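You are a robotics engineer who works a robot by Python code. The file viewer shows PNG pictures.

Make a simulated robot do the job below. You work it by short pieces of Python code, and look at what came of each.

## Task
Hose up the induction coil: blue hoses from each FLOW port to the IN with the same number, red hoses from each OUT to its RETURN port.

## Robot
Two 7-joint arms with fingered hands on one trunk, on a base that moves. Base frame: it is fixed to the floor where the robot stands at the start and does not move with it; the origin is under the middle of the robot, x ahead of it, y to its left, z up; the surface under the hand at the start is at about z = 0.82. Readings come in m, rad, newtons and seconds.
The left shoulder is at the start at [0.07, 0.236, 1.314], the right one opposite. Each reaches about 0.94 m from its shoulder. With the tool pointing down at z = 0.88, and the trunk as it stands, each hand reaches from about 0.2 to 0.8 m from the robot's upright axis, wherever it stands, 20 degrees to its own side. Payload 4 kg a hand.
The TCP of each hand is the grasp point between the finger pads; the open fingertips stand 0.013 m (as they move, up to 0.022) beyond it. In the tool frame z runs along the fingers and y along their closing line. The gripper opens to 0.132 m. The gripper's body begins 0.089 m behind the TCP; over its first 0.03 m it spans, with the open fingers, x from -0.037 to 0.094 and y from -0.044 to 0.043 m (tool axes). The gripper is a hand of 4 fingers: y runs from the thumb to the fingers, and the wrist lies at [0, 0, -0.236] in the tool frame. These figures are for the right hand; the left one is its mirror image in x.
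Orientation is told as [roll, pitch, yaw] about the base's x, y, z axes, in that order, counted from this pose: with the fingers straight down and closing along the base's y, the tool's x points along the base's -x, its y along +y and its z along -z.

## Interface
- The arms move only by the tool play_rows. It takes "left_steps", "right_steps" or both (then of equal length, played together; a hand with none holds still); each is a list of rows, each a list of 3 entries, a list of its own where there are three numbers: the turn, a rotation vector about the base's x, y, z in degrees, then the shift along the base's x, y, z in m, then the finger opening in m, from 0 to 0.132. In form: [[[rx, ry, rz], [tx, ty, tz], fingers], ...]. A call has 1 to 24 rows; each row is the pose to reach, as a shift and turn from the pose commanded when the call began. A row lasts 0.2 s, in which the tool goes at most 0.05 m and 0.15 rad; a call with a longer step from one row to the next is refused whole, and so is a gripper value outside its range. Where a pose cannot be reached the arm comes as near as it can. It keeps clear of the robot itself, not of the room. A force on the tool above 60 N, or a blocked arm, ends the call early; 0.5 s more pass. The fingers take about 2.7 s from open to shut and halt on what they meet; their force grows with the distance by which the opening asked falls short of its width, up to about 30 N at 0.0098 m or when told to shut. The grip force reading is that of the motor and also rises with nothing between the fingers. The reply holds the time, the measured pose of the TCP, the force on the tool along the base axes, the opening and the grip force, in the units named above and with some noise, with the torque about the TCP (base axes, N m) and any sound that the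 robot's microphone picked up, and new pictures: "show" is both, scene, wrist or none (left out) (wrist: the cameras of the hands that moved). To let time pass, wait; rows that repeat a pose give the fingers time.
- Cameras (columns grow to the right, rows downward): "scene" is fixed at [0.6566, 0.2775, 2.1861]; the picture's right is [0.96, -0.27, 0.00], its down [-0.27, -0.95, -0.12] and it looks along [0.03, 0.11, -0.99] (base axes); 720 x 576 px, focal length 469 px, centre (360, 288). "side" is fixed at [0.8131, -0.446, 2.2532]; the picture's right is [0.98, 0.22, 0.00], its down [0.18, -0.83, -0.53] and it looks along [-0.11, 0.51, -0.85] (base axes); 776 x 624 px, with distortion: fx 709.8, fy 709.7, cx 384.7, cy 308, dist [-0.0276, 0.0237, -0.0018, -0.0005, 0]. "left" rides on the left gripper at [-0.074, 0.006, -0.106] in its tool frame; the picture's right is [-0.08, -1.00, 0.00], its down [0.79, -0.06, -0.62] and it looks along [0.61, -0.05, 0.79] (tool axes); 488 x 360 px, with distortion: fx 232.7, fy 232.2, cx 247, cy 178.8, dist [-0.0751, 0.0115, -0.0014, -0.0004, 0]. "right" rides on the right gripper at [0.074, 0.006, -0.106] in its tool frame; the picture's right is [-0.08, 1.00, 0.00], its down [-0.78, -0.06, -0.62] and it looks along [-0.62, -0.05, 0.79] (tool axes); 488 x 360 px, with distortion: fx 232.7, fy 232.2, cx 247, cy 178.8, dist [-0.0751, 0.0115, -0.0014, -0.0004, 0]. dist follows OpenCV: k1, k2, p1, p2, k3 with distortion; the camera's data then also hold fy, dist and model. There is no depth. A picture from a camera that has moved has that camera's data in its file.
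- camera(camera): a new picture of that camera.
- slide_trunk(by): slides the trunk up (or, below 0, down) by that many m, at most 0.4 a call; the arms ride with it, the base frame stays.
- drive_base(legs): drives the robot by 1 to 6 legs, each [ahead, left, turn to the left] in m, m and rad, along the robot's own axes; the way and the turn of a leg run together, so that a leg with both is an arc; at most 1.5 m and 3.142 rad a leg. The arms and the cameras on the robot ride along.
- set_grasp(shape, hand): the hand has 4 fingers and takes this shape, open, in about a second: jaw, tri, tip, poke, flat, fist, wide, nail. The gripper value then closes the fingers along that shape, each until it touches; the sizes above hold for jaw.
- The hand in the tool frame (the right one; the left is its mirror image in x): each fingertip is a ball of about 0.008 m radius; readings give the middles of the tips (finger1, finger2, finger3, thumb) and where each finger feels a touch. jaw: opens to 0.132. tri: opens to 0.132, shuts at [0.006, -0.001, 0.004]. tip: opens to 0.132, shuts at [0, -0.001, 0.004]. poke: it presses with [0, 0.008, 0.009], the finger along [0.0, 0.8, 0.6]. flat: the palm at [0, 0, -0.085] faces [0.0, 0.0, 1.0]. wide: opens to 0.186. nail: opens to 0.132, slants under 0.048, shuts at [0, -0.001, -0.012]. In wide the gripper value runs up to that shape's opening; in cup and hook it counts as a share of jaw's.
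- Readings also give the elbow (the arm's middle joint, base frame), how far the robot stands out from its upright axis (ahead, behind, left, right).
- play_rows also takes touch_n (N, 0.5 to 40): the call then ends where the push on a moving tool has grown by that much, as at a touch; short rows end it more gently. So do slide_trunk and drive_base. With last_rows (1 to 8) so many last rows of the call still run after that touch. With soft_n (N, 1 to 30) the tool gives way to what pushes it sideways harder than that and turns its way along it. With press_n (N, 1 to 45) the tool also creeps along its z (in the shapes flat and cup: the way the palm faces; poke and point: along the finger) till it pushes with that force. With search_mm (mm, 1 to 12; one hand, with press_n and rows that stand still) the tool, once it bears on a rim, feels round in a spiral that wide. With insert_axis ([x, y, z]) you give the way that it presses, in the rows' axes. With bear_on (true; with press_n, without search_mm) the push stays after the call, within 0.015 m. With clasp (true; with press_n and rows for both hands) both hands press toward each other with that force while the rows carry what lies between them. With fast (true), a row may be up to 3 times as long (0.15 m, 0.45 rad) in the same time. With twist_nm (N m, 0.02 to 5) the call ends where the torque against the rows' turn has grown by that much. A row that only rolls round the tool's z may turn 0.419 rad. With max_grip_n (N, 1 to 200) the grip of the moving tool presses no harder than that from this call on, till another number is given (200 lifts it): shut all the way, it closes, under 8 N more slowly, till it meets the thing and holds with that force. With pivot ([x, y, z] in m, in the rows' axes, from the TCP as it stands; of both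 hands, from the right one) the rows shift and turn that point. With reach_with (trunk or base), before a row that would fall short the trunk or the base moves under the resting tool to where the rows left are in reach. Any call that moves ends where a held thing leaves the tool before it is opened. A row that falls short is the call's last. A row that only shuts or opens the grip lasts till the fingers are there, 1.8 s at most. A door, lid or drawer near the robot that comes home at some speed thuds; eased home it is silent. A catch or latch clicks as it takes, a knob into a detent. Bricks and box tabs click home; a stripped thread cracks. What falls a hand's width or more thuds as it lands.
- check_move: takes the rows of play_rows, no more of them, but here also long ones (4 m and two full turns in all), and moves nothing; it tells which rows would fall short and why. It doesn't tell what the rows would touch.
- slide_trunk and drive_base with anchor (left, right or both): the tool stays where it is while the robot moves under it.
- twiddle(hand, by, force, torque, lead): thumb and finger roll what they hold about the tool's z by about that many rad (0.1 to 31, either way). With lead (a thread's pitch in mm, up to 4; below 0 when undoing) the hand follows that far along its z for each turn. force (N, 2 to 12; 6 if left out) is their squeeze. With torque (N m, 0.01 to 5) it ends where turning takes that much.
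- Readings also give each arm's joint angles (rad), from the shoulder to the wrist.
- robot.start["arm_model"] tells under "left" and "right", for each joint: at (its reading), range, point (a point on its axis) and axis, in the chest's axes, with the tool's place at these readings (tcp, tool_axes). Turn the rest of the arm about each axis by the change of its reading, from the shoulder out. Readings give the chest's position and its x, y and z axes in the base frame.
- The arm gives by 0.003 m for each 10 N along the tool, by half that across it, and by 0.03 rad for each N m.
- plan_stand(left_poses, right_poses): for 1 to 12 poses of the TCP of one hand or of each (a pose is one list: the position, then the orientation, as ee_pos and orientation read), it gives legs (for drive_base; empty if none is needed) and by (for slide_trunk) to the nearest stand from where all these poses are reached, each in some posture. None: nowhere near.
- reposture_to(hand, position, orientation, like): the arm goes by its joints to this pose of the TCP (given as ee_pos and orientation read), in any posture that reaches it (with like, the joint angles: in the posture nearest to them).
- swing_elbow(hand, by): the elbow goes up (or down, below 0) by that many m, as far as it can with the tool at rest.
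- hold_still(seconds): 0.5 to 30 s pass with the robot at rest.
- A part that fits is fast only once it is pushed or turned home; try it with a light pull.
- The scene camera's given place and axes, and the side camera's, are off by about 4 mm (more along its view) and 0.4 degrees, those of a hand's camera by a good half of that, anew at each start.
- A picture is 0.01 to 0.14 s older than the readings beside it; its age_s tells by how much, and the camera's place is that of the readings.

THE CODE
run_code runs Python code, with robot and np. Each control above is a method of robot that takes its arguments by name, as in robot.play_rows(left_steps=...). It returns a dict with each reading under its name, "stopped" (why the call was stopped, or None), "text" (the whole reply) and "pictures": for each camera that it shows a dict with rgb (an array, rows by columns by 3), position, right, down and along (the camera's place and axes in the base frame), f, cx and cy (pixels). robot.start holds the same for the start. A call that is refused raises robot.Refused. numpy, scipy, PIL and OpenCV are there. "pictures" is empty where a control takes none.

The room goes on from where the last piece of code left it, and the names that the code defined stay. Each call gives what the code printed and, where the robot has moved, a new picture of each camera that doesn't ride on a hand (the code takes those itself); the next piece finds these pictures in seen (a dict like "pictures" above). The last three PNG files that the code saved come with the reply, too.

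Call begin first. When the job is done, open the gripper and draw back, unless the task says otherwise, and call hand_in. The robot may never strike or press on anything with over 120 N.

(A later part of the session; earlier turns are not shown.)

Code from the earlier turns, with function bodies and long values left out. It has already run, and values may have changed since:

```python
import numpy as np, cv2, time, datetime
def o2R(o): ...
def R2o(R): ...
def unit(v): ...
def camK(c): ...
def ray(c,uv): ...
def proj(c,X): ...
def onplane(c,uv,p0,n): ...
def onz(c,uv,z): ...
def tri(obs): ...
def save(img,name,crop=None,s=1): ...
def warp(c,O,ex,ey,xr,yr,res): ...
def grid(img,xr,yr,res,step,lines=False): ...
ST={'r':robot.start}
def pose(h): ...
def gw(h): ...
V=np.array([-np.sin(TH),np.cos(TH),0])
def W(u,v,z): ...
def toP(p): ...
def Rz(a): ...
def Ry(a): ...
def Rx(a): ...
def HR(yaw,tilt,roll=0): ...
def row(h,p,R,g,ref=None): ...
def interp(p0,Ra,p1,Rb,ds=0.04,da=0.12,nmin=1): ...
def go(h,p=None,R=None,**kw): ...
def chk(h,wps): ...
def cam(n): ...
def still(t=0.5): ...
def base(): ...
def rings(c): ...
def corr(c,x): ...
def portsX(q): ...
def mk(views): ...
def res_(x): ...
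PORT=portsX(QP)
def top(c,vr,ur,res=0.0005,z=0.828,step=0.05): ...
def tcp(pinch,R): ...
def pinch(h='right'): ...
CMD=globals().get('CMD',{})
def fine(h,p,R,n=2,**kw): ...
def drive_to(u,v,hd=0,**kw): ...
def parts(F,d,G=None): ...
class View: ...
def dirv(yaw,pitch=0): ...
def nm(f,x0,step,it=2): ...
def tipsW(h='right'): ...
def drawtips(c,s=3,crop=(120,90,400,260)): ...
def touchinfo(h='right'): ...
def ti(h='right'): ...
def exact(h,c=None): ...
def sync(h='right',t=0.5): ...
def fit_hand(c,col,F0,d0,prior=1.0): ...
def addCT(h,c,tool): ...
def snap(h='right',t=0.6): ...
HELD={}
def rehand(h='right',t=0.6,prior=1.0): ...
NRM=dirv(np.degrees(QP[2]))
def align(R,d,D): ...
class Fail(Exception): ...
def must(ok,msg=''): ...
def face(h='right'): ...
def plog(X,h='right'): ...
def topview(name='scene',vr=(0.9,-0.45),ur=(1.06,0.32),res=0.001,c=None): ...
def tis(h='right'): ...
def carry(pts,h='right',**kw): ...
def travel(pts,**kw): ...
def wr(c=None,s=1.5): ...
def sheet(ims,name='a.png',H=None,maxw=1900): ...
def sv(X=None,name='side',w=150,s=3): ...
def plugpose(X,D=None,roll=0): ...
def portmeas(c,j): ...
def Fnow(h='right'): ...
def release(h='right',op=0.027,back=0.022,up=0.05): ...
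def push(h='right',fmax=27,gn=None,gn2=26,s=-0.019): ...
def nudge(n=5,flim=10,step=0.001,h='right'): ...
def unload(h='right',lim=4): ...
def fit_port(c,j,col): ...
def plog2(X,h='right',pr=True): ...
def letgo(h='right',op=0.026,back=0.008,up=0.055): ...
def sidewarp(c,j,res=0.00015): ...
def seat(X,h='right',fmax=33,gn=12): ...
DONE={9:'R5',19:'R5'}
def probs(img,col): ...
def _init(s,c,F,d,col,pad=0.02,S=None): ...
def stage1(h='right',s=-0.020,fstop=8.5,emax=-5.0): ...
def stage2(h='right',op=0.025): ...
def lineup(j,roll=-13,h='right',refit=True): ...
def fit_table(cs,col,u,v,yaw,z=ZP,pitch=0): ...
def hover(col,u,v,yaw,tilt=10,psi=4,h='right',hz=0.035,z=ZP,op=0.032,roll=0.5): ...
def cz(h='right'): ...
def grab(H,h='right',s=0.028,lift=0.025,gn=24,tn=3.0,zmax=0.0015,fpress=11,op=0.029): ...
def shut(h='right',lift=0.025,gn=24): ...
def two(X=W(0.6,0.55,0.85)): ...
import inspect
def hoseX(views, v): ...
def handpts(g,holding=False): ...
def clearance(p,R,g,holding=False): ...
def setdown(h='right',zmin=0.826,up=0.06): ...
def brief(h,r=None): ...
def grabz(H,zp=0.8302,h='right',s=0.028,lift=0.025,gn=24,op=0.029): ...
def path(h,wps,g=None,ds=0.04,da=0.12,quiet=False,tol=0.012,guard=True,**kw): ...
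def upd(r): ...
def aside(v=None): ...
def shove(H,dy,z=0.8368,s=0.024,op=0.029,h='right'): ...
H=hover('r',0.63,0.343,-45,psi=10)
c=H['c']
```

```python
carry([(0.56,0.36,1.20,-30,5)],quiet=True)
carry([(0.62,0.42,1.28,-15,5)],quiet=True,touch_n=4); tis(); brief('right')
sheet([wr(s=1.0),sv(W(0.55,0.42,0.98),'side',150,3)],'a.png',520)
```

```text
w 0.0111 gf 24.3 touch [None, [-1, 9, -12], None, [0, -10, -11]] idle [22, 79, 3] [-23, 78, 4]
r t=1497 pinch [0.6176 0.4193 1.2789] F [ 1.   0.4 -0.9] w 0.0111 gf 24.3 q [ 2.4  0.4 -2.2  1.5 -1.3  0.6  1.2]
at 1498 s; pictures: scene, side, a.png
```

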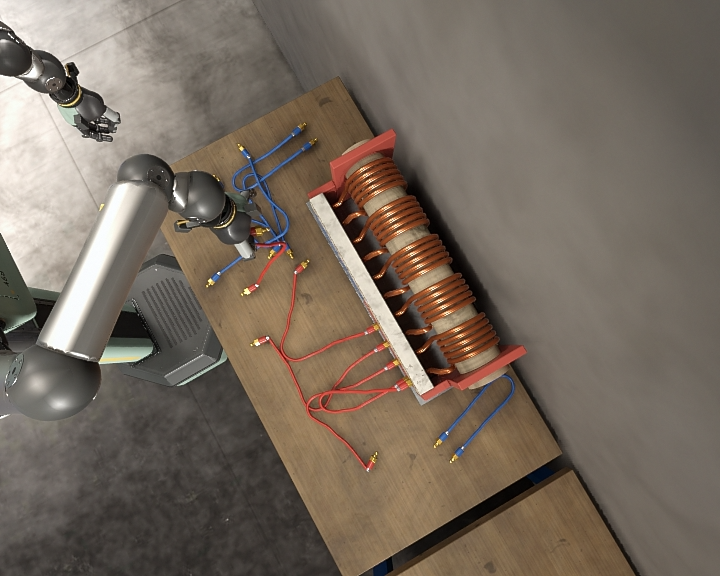

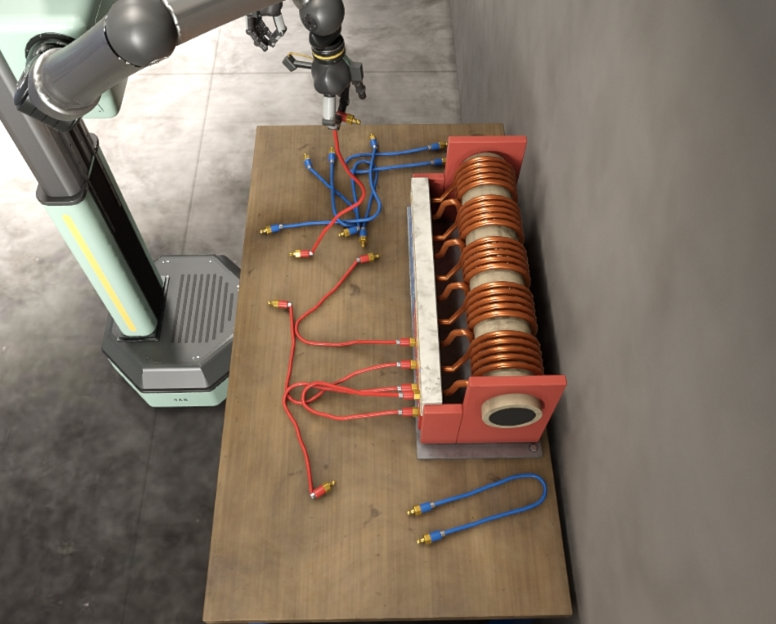

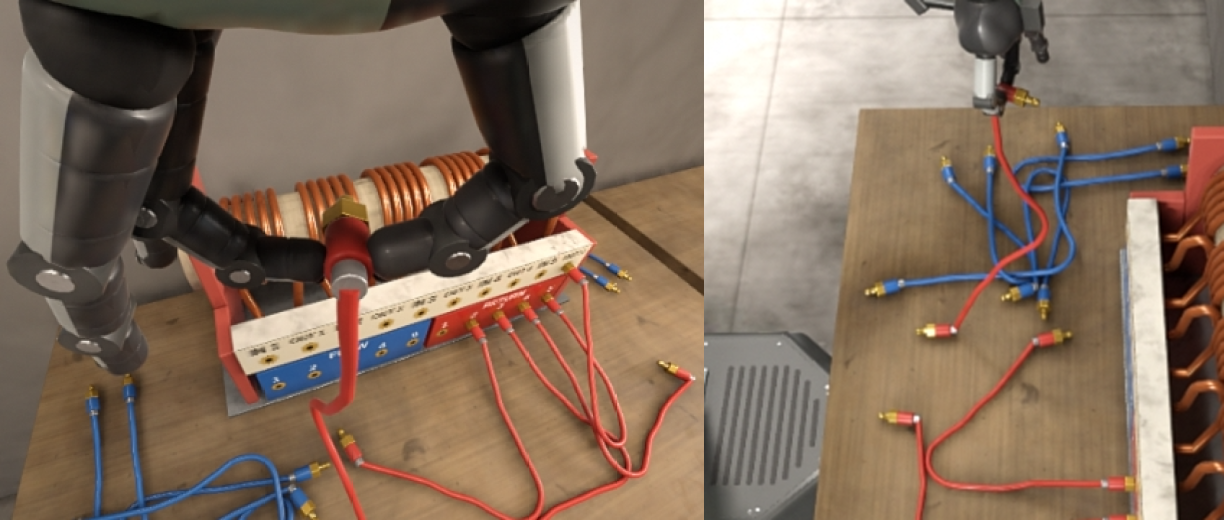

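```python
carry([(0.55,0.27,1.22,-10,5)],quiet=True)
drive_to(0.035,0.44,anchor='right'); sync()
carry([(0.46,0.15,1.12,-5,8),(0.43,0.09,1.0,0,10),(0.46,0.08,0.95,0,10)],quiet=True)
a=sv(W(0.55,0.28,0.88),'side',130,3)
carry([(0.58,0.15,0.93,0,12),(0.69,0.215,0.893,4,14,-8)],quiet=True)
c=rehand(); tis()
sheet([wr(c,1.0),a,sv(W(0.55,0.28,0.88),'side',130,3)],'a.png',480)
```

```text
base [0.0381 0.4387] 0.5 None
  in hand: s 26.8 lat -1.2 up -0.4 yaw 0.6 pitch -2.0 score 0.17
   w 0.0109 gf 10.4 touch [None, [0, 7, -11], None, [0, -11, -11]] idle [23, 77, 4] [-23, 79, 3]
at 1521 s; pictures: scene, side, a.png
```

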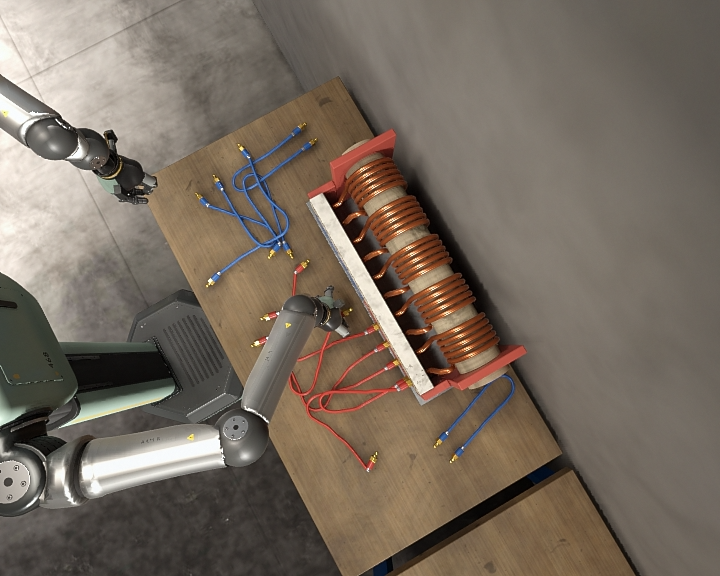

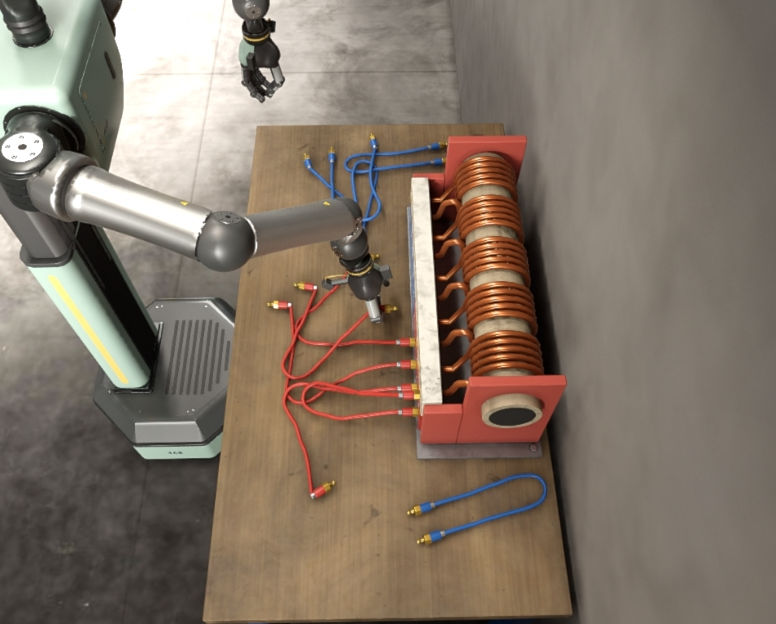

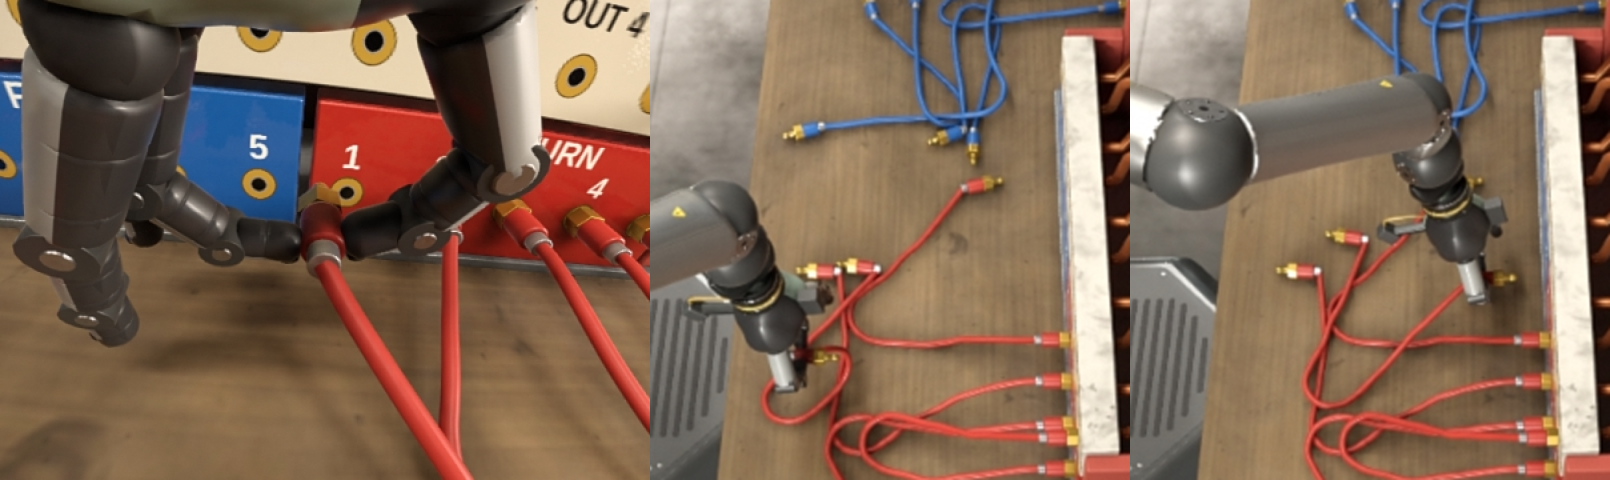

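```python
go('right',max_grip_n=24,quiet=True)
lineup(5,roll=-12); e=stage1(); print(e)
sheet([wr(s=1.2),HELD['im'],HELD['im3']],'a.png',400)
```

```text
in hand: s 26.5 lat -0.9 up 0.1 yaw 1.1 pitch 0.7 score 0.35
  port offset mm [ 0.8 -1.9 -1.6] from [17, 4, 5]
  in hand: s 26.4 lat -0.7 up 0.2 yaw 0.4 pitch 0.7 score 0.29
  port offset mm [ 0.4 -2.1 -0.4] from [17, 4]
   w 0.0109 gf 10.8 touch [None, [0, 7, -11], None, [0, -11, -11]] idle [23, 77, 4] [-23, 79, 3]
-17.5:0 -16.4:0 -14.2:2 -14.4:4 -13.3:5 -12.8:7 -9.5:4 -8.7:7 -8.5:8 -8.0:13
  e [-8.4  1.9 -2. ] F [-12.8   0.9   1.9] T [-0.   -0.14  0.  ] w 0.0112 -x-x 
   w 0.0112 gf 24.2 touch [None, [1, 8, -11], None, [0, -11, -11]] idle [23, 77, 4] [-23, 76, 4]
  in hand: s 26.4 lat -0.3 up 0.5 yaw 1.4 pitch 1.8 score 0.22
  fitted face [-8.4  3.1 -0.9]
-8.19816507254572
at 1544 s; pictures: scene, side, a.png
```

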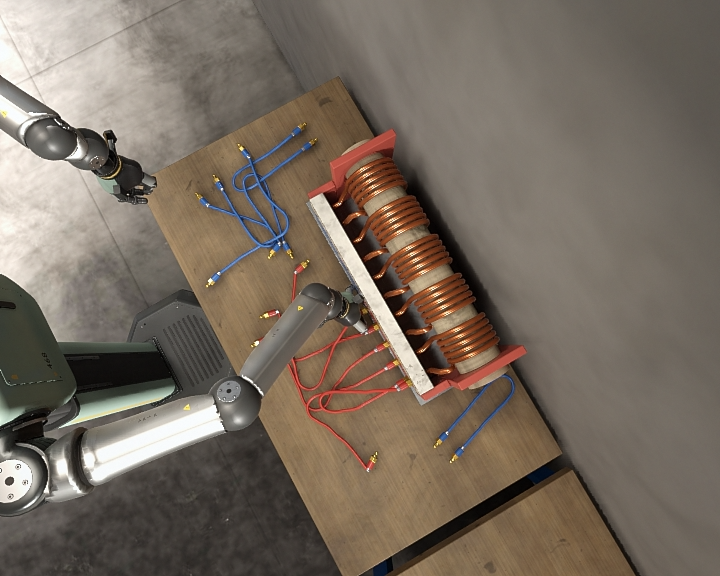

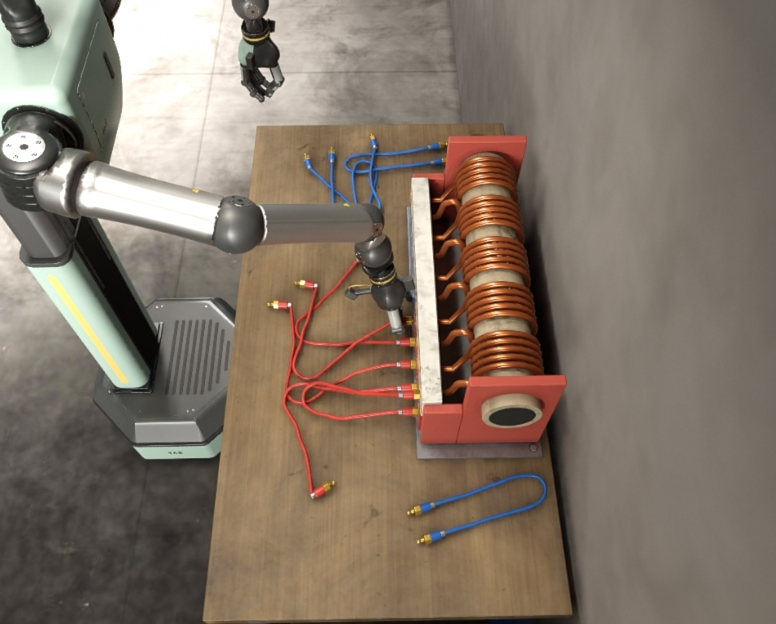

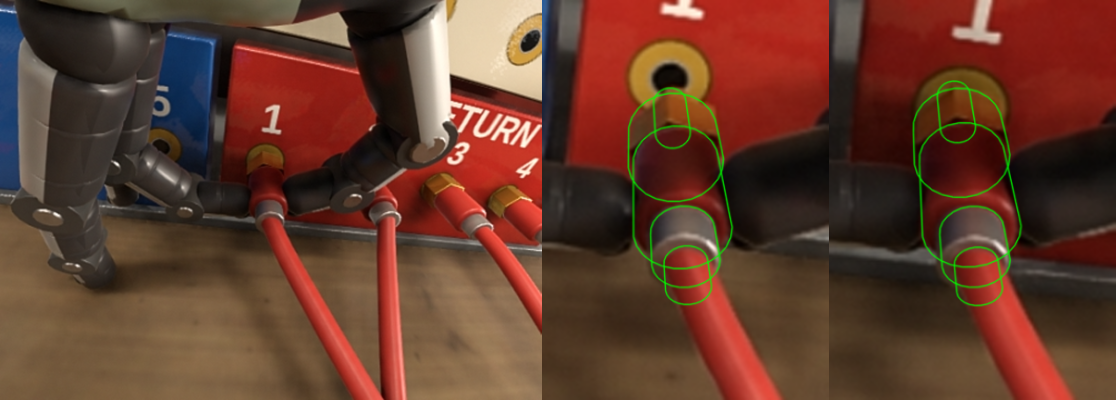

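```python
ok=stage2(); print(ok)
if ok:
    letgo(); DONE[5]='R_b F'; a=wr(s=1.0); aside(-0.1)
    sheet([topview(vr=(0.87,-0.35),ur=(0.90,0.32),res=0.0007)],'a.png')
else: sheet([wr(s=1.5)],'a.png')
```

```text
pin [-54.2   0.5  -0.4] F [-0.5 -0.   0.1] w 0.0042 gf 3 [[-5, 5, -9], None, [-6, -7, -9]] 
-54.0:5 -54.4:10 -53.1:10 -52.7:12 -52.4:15 -52.8:17 -52.6:19 -49.1:23 -46.8:18 -46.6:21 -46.4:23 -47.3:26 -46.0:30 -40.7:22 -40.4:25 -40.3:27 -40.5:28 -40.3:32 -39.8:34 -39.5:37 -39.3:41 -39.2:44
  pin [-39.2  -0.3  -5.8] F [-44.1  -1.4   2.2] w 0.0066 gf 12 [[-2, 5, -13], None, [-4, -10, -13]] 
NO SNAP
False
at 1581 s; pictures: scene, side, a.png
```

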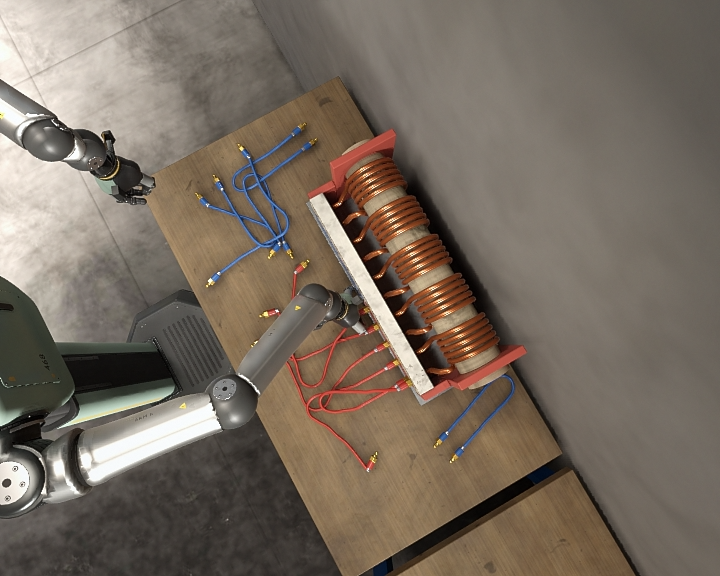

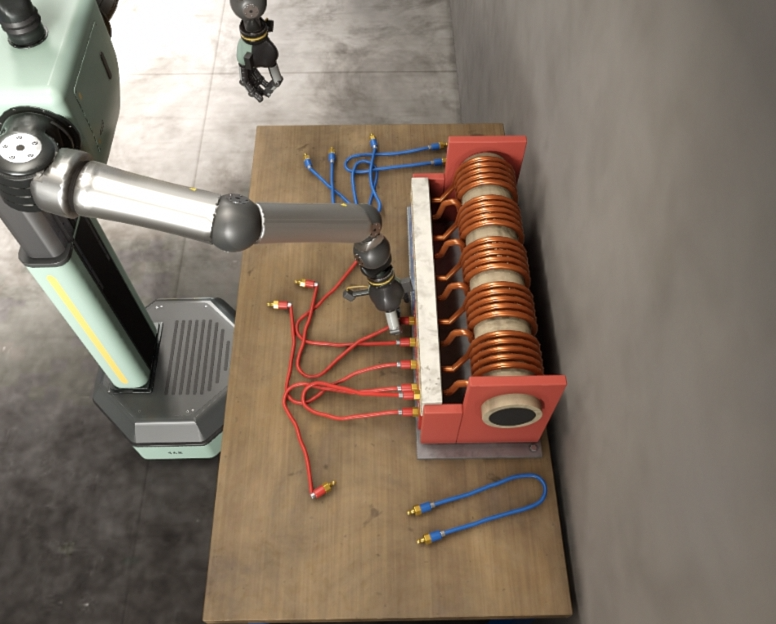

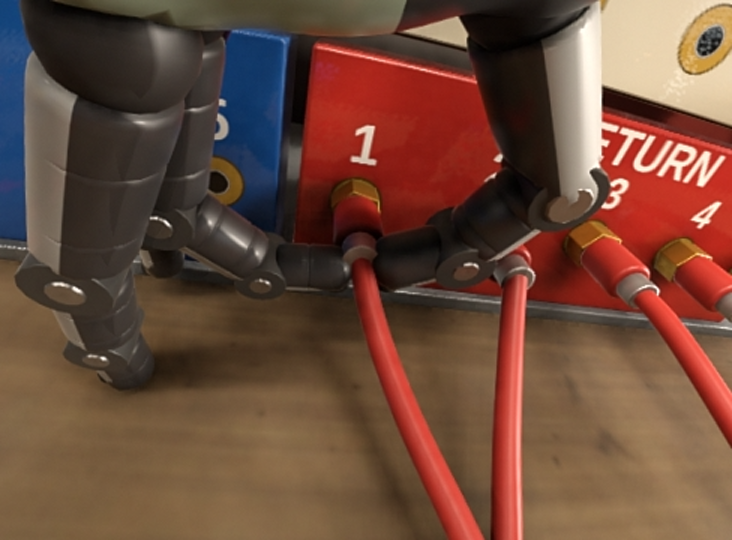

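```python
print([l for l in ST['r']['text'].split('\n') if not l.startswith(('left_','right_'))])
HEARD=[]
def upd(r):
    for l in r.get('text','').split('\n'):
        if l.startswith('heard'): HEARD.append((round(r.get('clock',0),1),l))
    if 'right_ee_pos' in r:
        r['text']='\n'.join(l for l in r['text'].split('\n') if not l.startswith('stops so far')); ST['r']=r
    return r
def cam(n):
    r=robot.camera(camera=n)
    for l in r.get('text','').split('\n'):
        if l.startswith('heard'): HEARD.append((round(r.get('clock',0),1),l))
    return r['pictures'][n]
unload('right',4); plog2(HELD['X']); print(HEARD)
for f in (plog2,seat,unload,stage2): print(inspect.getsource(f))
```

```text
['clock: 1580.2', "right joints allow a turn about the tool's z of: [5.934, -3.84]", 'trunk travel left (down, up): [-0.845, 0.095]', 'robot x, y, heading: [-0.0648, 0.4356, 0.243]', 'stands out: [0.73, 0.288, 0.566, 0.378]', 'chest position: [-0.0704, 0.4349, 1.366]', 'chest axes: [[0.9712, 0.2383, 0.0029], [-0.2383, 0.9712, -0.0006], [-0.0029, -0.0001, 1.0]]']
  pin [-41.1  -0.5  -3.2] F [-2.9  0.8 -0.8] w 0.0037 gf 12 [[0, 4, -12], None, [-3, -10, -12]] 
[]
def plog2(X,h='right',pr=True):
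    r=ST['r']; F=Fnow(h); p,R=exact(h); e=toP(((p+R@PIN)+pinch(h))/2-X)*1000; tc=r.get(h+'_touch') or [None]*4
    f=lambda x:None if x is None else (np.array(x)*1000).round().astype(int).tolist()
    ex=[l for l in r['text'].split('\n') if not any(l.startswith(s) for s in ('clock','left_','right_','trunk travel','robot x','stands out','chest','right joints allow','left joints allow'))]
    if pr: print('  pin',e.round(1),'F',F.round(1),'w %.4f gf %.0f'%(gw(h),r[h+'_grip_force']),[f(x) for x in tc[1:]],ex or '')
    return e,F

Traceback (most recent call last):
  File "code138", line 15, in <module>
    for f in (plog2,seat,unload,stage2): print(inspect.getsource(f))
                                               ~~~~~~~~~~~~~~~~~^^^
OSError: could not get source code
at 1590 s; pictures: scene, side
```

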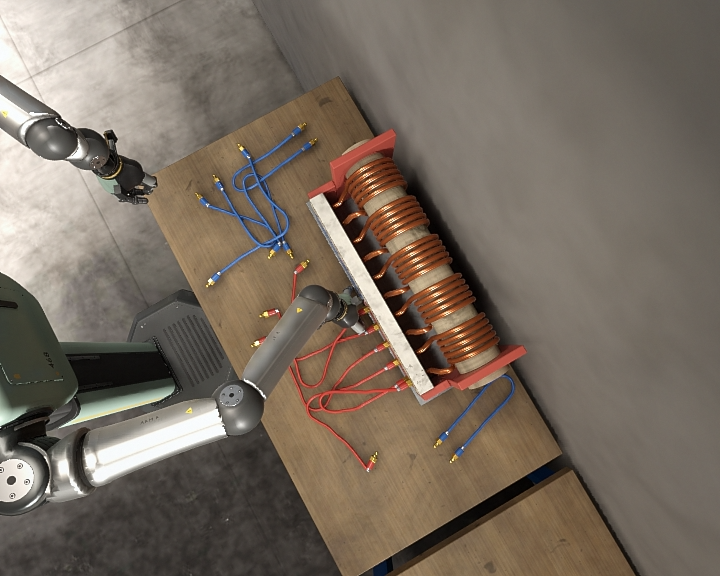

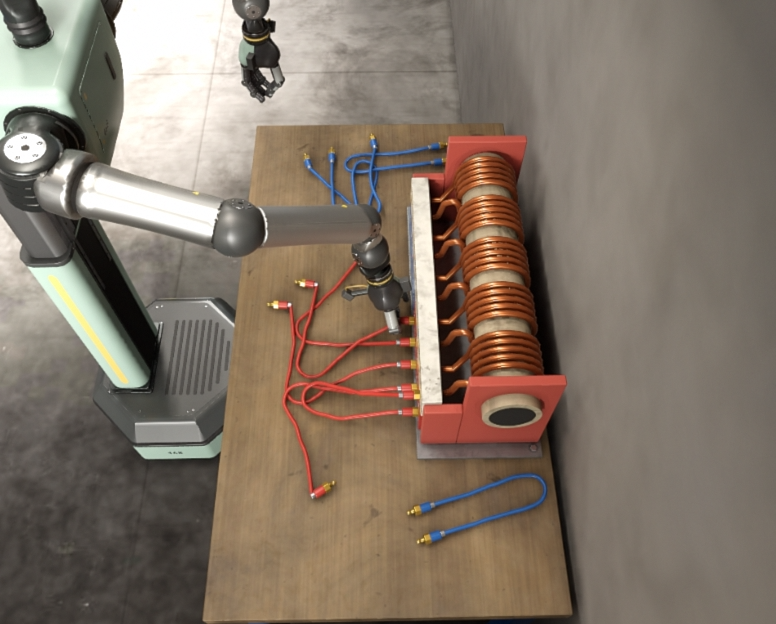

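```python
src='''
def seat(X,h='right',fmax=40,gn=12):
    n0=len(HEARD); go(h,g=0.0,max_grip_n=6,quiet=True); still(); plog2(X)
    go(h,max_grip_n=gn,quiet=True); L=[]; snapped=False; n1=n0; after=0
    for i in range(26):
        F=Fnow(h); lat=V*np.clip(F[1],-4,4)*0.0001 if abs(F[1])>2.0 else 0
        ok=go(h,CMD[h][0]+NRM*0.0015+lat,quiet=True,tol=0.03); e,F=plog2(X,pr=False)
        hs=[x[1][7:] for x in HEARD[n1:]]; n1=len(HEARD)
        L.append('%.1f:%.0f%s'%(e[0],-F[0],hs or '')); snapped|=any('snap' in x or 'click' in x for x in hs); after+=snapped
        if not ok or F[0]<-fmax or e[0]>-35 or (snapped and (F[0]<-20 or after>3)) or abs(F[2])>9: break
    print(' '.join(L)); print('SNAPPED' if snapped else 'NO SNAP'); return snapped
'''
exec(src); open('/workdir/runs/start0/lib7.py','a').write(src)
letgo(); DONE[5]='R_b F (snap not logged)'
travel([(0.69,0.15,0.94,5,10),(0.70,0.16,0.935,80,5)],g=0.02)
c=snap(); save(wr(c,2),'a.png')
```

```text
at 1603 s; pictures: scene, side, a.png
```

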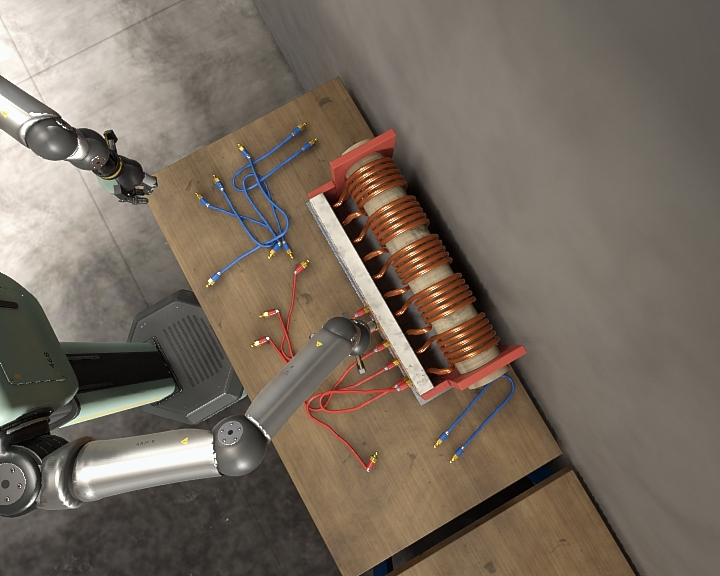

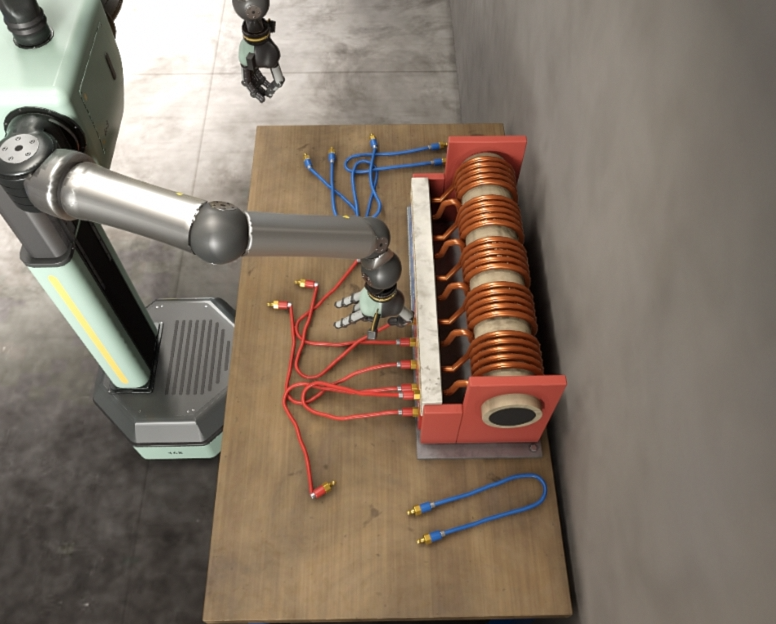

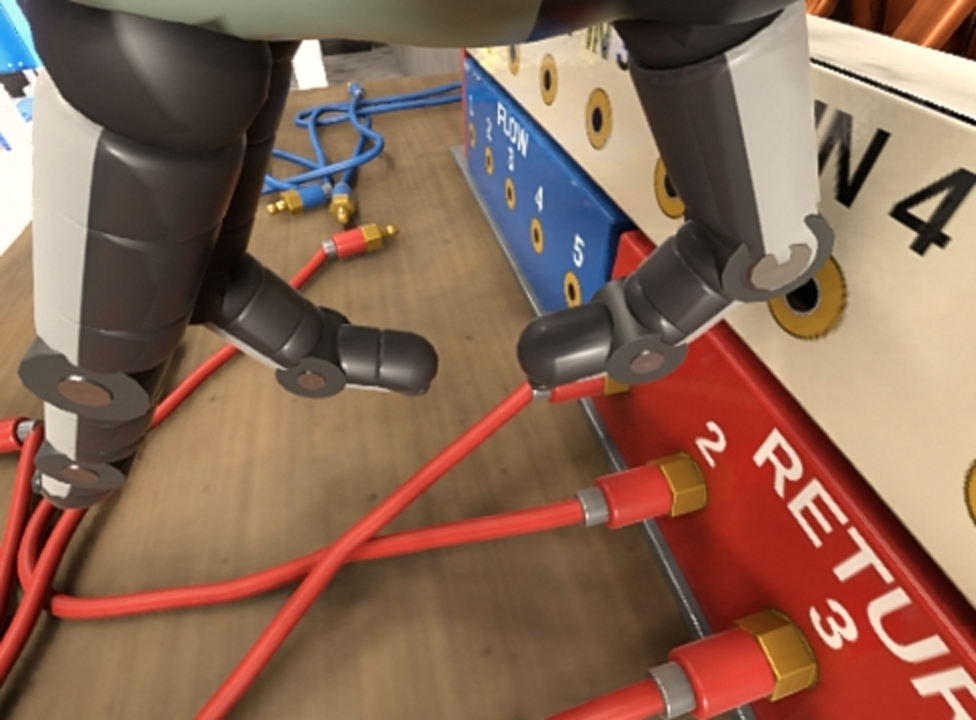

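```python
ims=[]
for j in (6,5):
    v=toP(PORT[j])[1]; travel([(0.70,v+0.025,0.935,80,5)]); c=snap(t=0.8); ims.append(sidewarp(c,j))
sheet(ims,'a.png')
travel([(0.66,0.22,1.0,40,10)]); aside(-0.1)
sheet([topview(vr=(0.87,-0.35),ur=(0.90,0.32),res=0.0007)],'b.png')
```

```text
at 1616 s; pictures: scene, side, a.png, b.png
```

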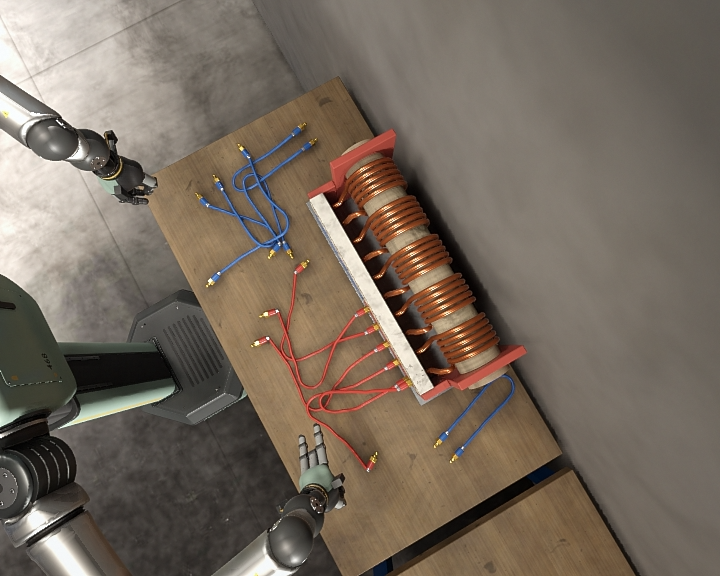

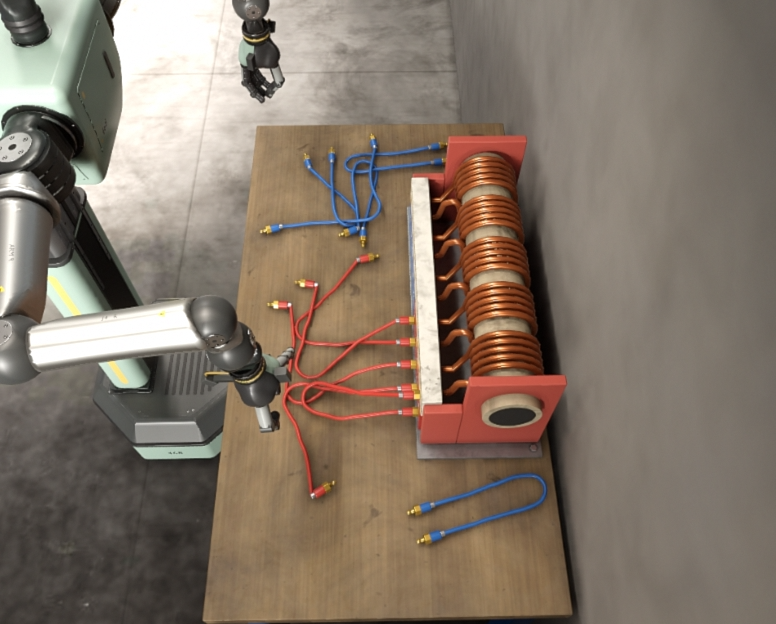

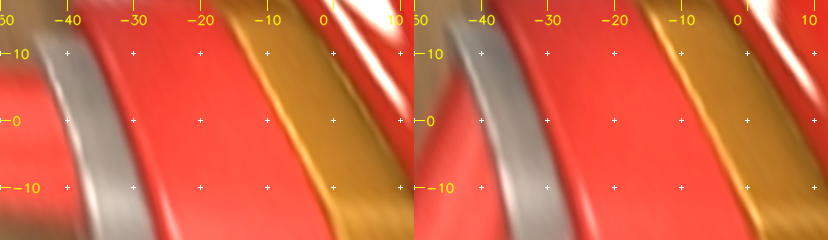

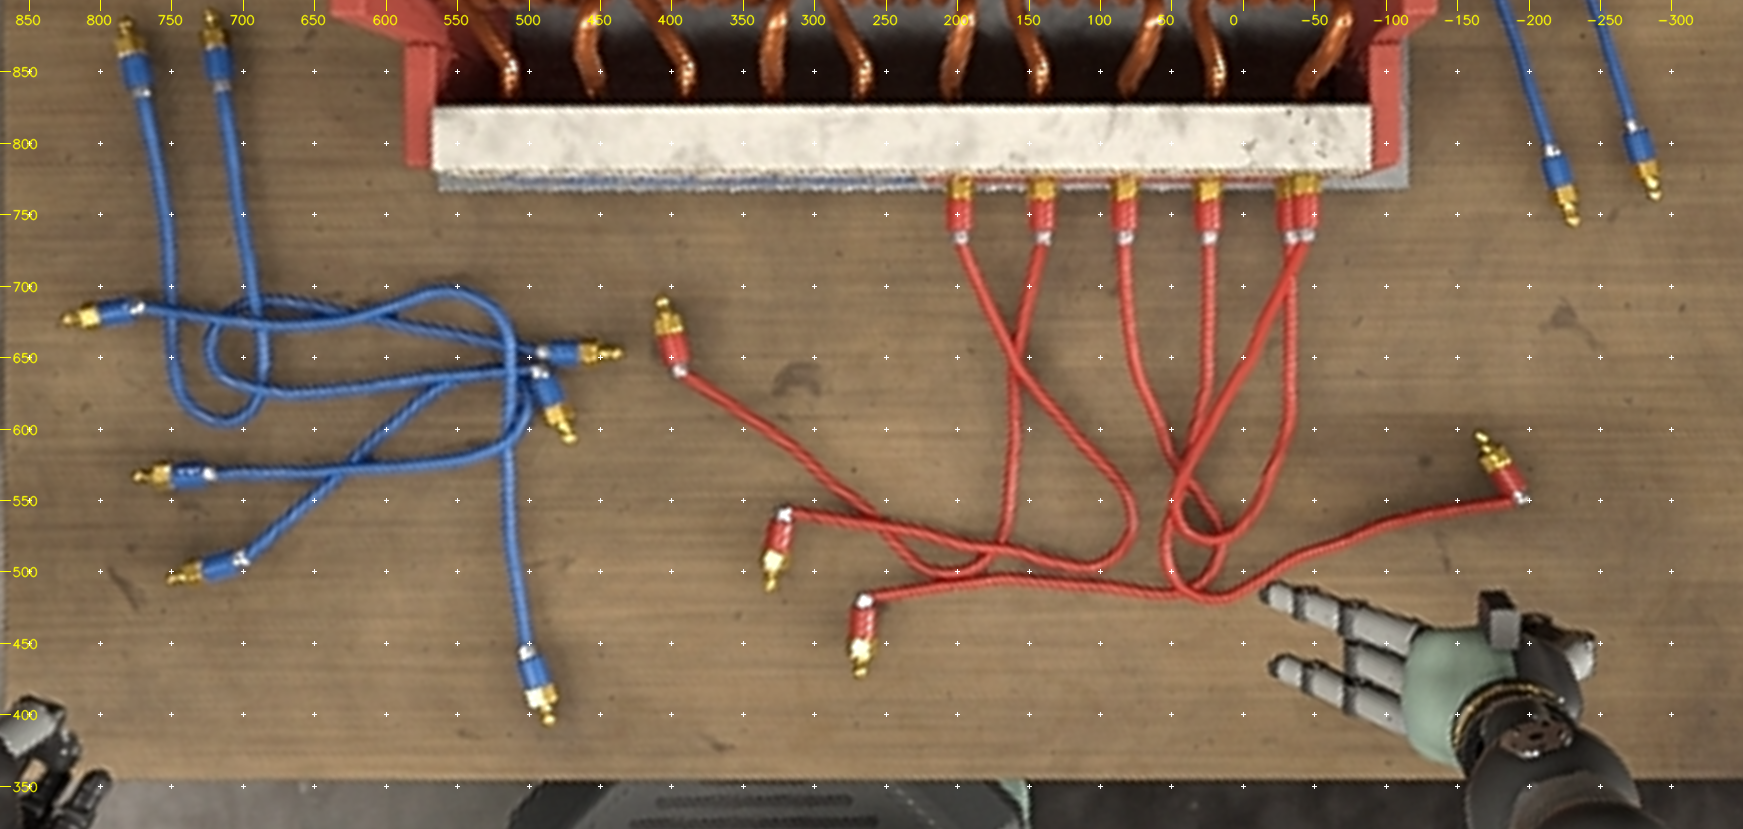

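```python
travel([(0.52,0.2,1.10,0,10)],g=0.032)
drive_to(0.03,-0.06)
R=HR(22,15,0.5); print(chk('right',[(tcp(W(0.79,-0.28,0.95),R),R),(tcp(W(0.80,-0.28,0.83),R),R)])[:200])
travel([(0.78,-0.28,0.95,22,15)])
H=hover('b',0.799,-0.279,-162,psi=182,tilt=15)
c=H['c']; sheet([wr(c,1.4),H['im']],'a.png',420)
```

```text
base [ 0.0235 -0.0554] -0.6 None
right hand would fall short: row 2 (row 2: joint 3 at its end (1 is at the shoulder); short by 0.06 m and 0.0 rad; the last pose is in reach with the trunk moved by -0.05 m; with reach_with the robot 
plug [ 0.7956 -0.2776  0.8316] yaw -163.0 pitch 0.4 score 1.13
at 1634 s; pictures: scene, side, a.png
```

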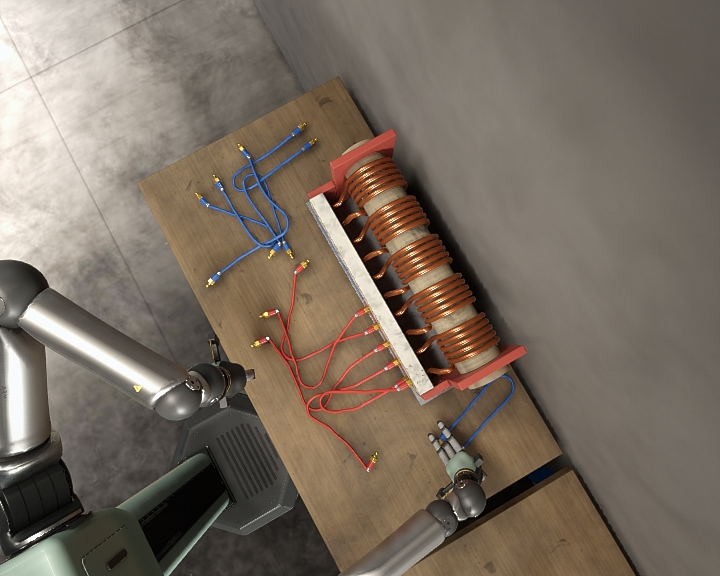

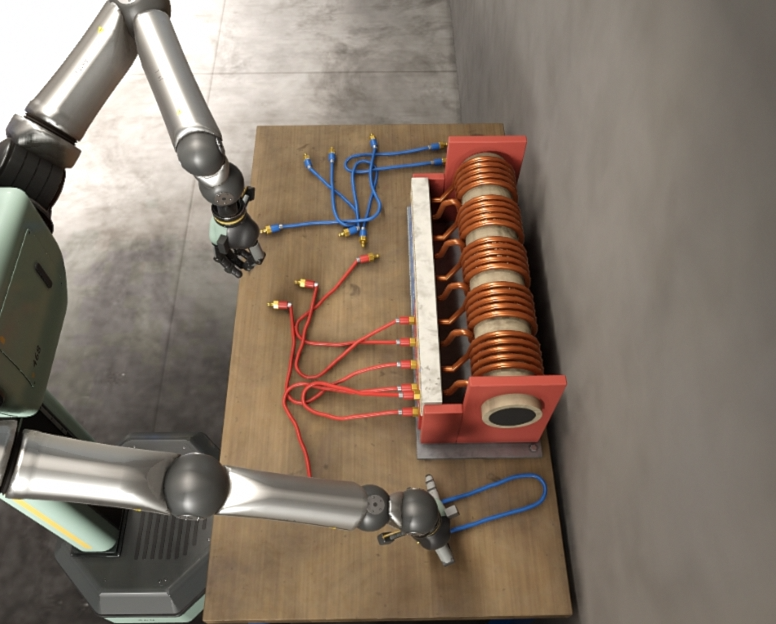

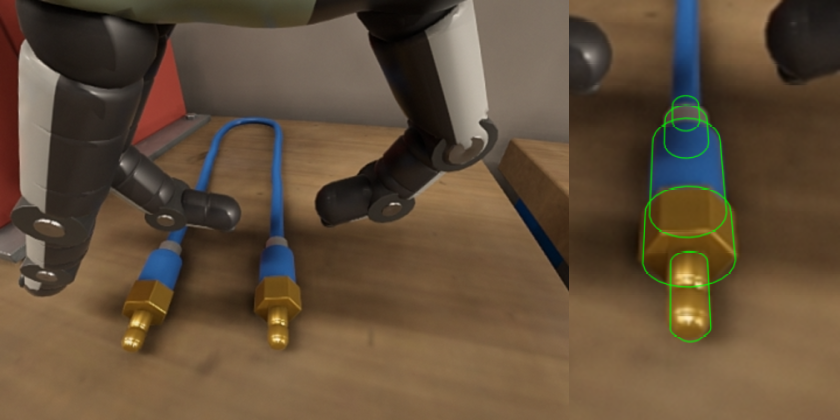

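```python
upd(robot.slide_trunk(by=-0.09,anchor='right')); CMD.clear(); sync()
grab(H,gn=24,s=0.026)
carry([(0.76,-0.30,0.88,15,15),(0.60,-0.34,0.89,20,10),(0.50,-0.33,0.88,-30,10)],quiet=True); tis()
sheet([wr(s=1.0),topview(vr=(0.1,-0.45),ur=(1.06,0.32),res=0.0012)],'a.png',560)
```

```text
plug [ 0.7949 -0.2779  0.8315] yaw -163.9 pitch -0.0 score 1.16
830.6:1.5x--- 830.5:1.8x--- 831.2:3.4x--- 829.8:1.9xx-x 830.1:5.5xx-x
   w 0.0159 gf 7.0 touch [[24, 98, -3], [0, 10, -13], [-21, 81, 9], [0, -12, -11]] idle [23, 99, -9] [-22, 81, 2]
   w 0.0128 gf 10.6 touch [None, [0, 7, -12], None, [0, -11, -10]] idle [23, 84, 1] [-23, 78, 4]
  in hand: s 25.5 lat 0.8 up -0.9 yaw -161.1 pitch 7.0 score 0.52
   w 0.0112 gf 10.7 touch [None, [0, 8, -10], None, [0, -11, -10]] idle [23, 77, 4] [-23, 77, 3]
at 1674 s; pictures: scene, side, a.png
```

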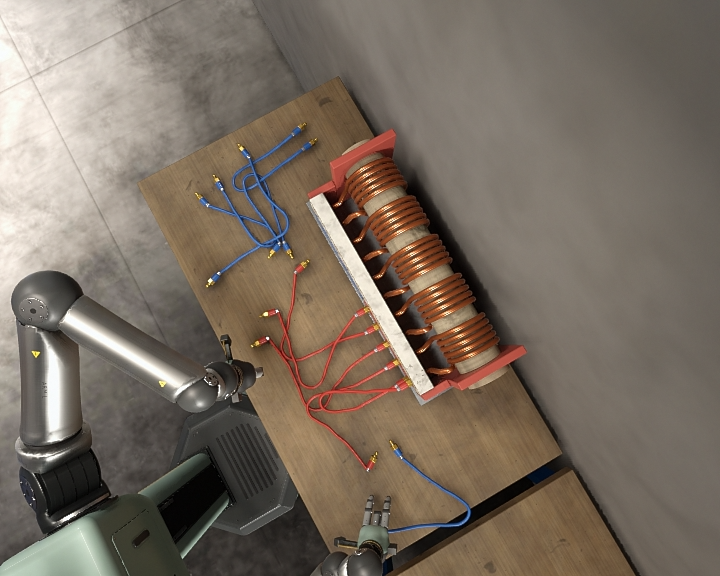

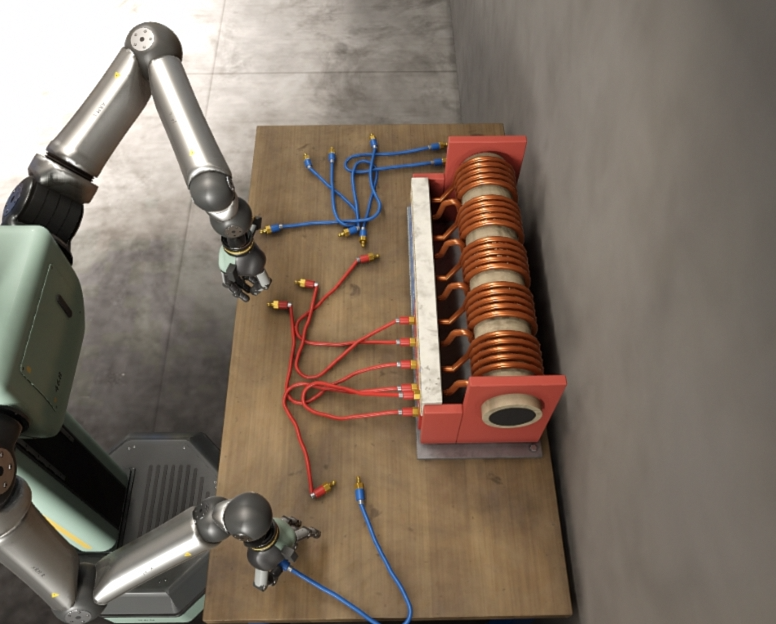

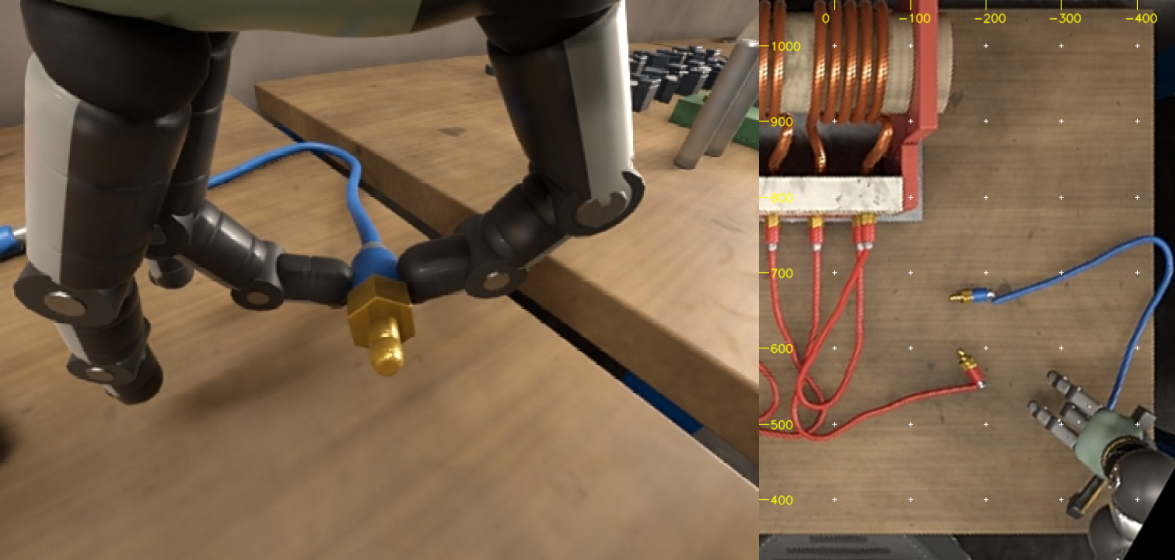

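```python
carry([(0.48,-0.28,0.87,-60,8),(0.48,-0.255,0.86,-78,8,5)],quiet=True)
setdown(up=0.08)
upd(robot.slide_trunk(by=0.06)); CMD.clear(); sync()
travel([(0.52,-0.27,1.0,0,10),(0.48,-0.26,0.95,100,10)],g=0.032)
c=snap(); sheet([wr(c,1.0),top(c,(-0.1,-0.42),(0.72,0.38),0.0008,0.83),sv(W(0.58,-0.25,0.83),'side',130,3)],'a.png',480)
```

```text
PATH off: 0.0648 m 0.671 rad
r t=1677 pinch [ 0.496  -0.3183  0.8716] F [ 0.1  0.5 -0.2] w 0.0112 gf 10.6 q [ 0.1  0.1 -0.1  2.1 -0.  -2.  -0.8]  right hand out of reach, approached as far as the arm can: row 3 (row 3: joint 6 at its end (1 is at the shoulder); short by 0.008 m and 0.087 rad)
Traceback (most recent call last):
  File "code143", line 1, in <module>
    carry([(0.48,-0.28,0.87,-60,8),(0.48,-0.255,0.86,-78,8,5)],quiet=True)
    ~~~~~^^^^^^^^^^^^^^^^^^^^^^^^^^^^^^^^^^^^^^^^^^^^^^^^^^^^^^^^^^^^^^^^^
  File "code22", line 4, in must
    if not ok: raise Fail(msg)
               ^^^^^^^^^^^^^^^
Fail: carry
at 1679 s; pictures: scene, side
```

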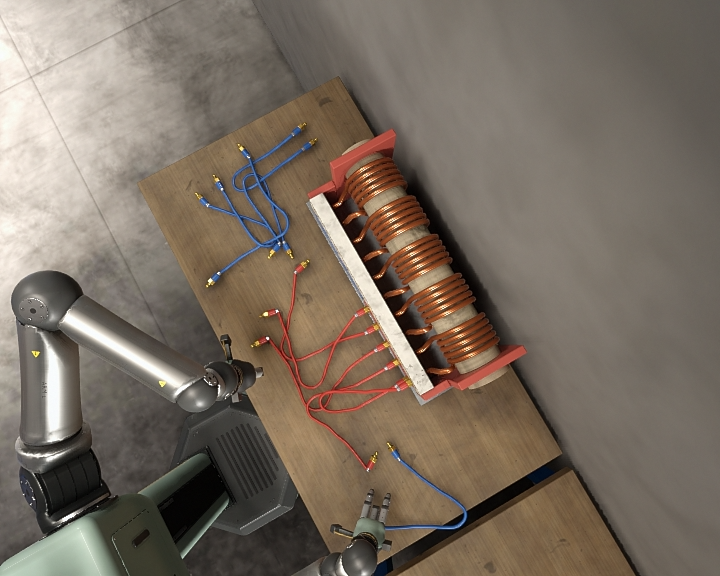

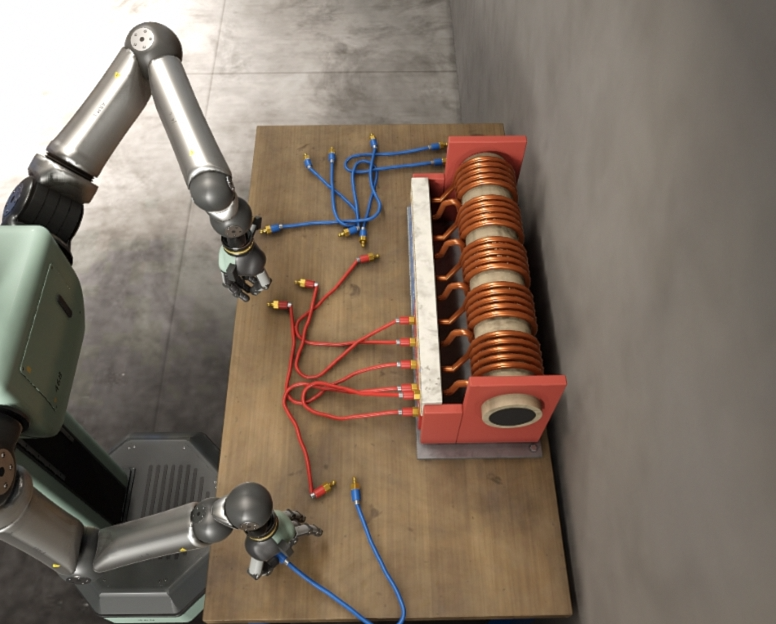

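```python
upd(robot.slide_trunk(by=0.09,anchor='right')); print(ST['r']['stopped'])
r=upd(robot.swing_elbow(hand='right',by=0.25)); CMD.clear(); sync(); brief('right'); print(toP(np.array(ST['r']['right_elbow'])) if 'right_elbow' in ST['r'] else [k for k in ST['r'] if 'elbow' in k]); tis()
```

```text
None
r t=1686 pinch [ 0.4961 -0.3175  0.8707] F [ 0.1  0.1 -0.4] w 0.0113 gf 10.8 q [ 0.3  0.5 -0.8  1.7  1.5 -1.9 -1.6]  
[ 0.2044 -0.4299  1.0686]
   w 0.0113 gf 10.8 touch [None, [0, 7, -11], None, [0, -11, -10]] idle [23, 77, 4] [-23, 77, 3]
at 1686 s; pictures: scene, side
```

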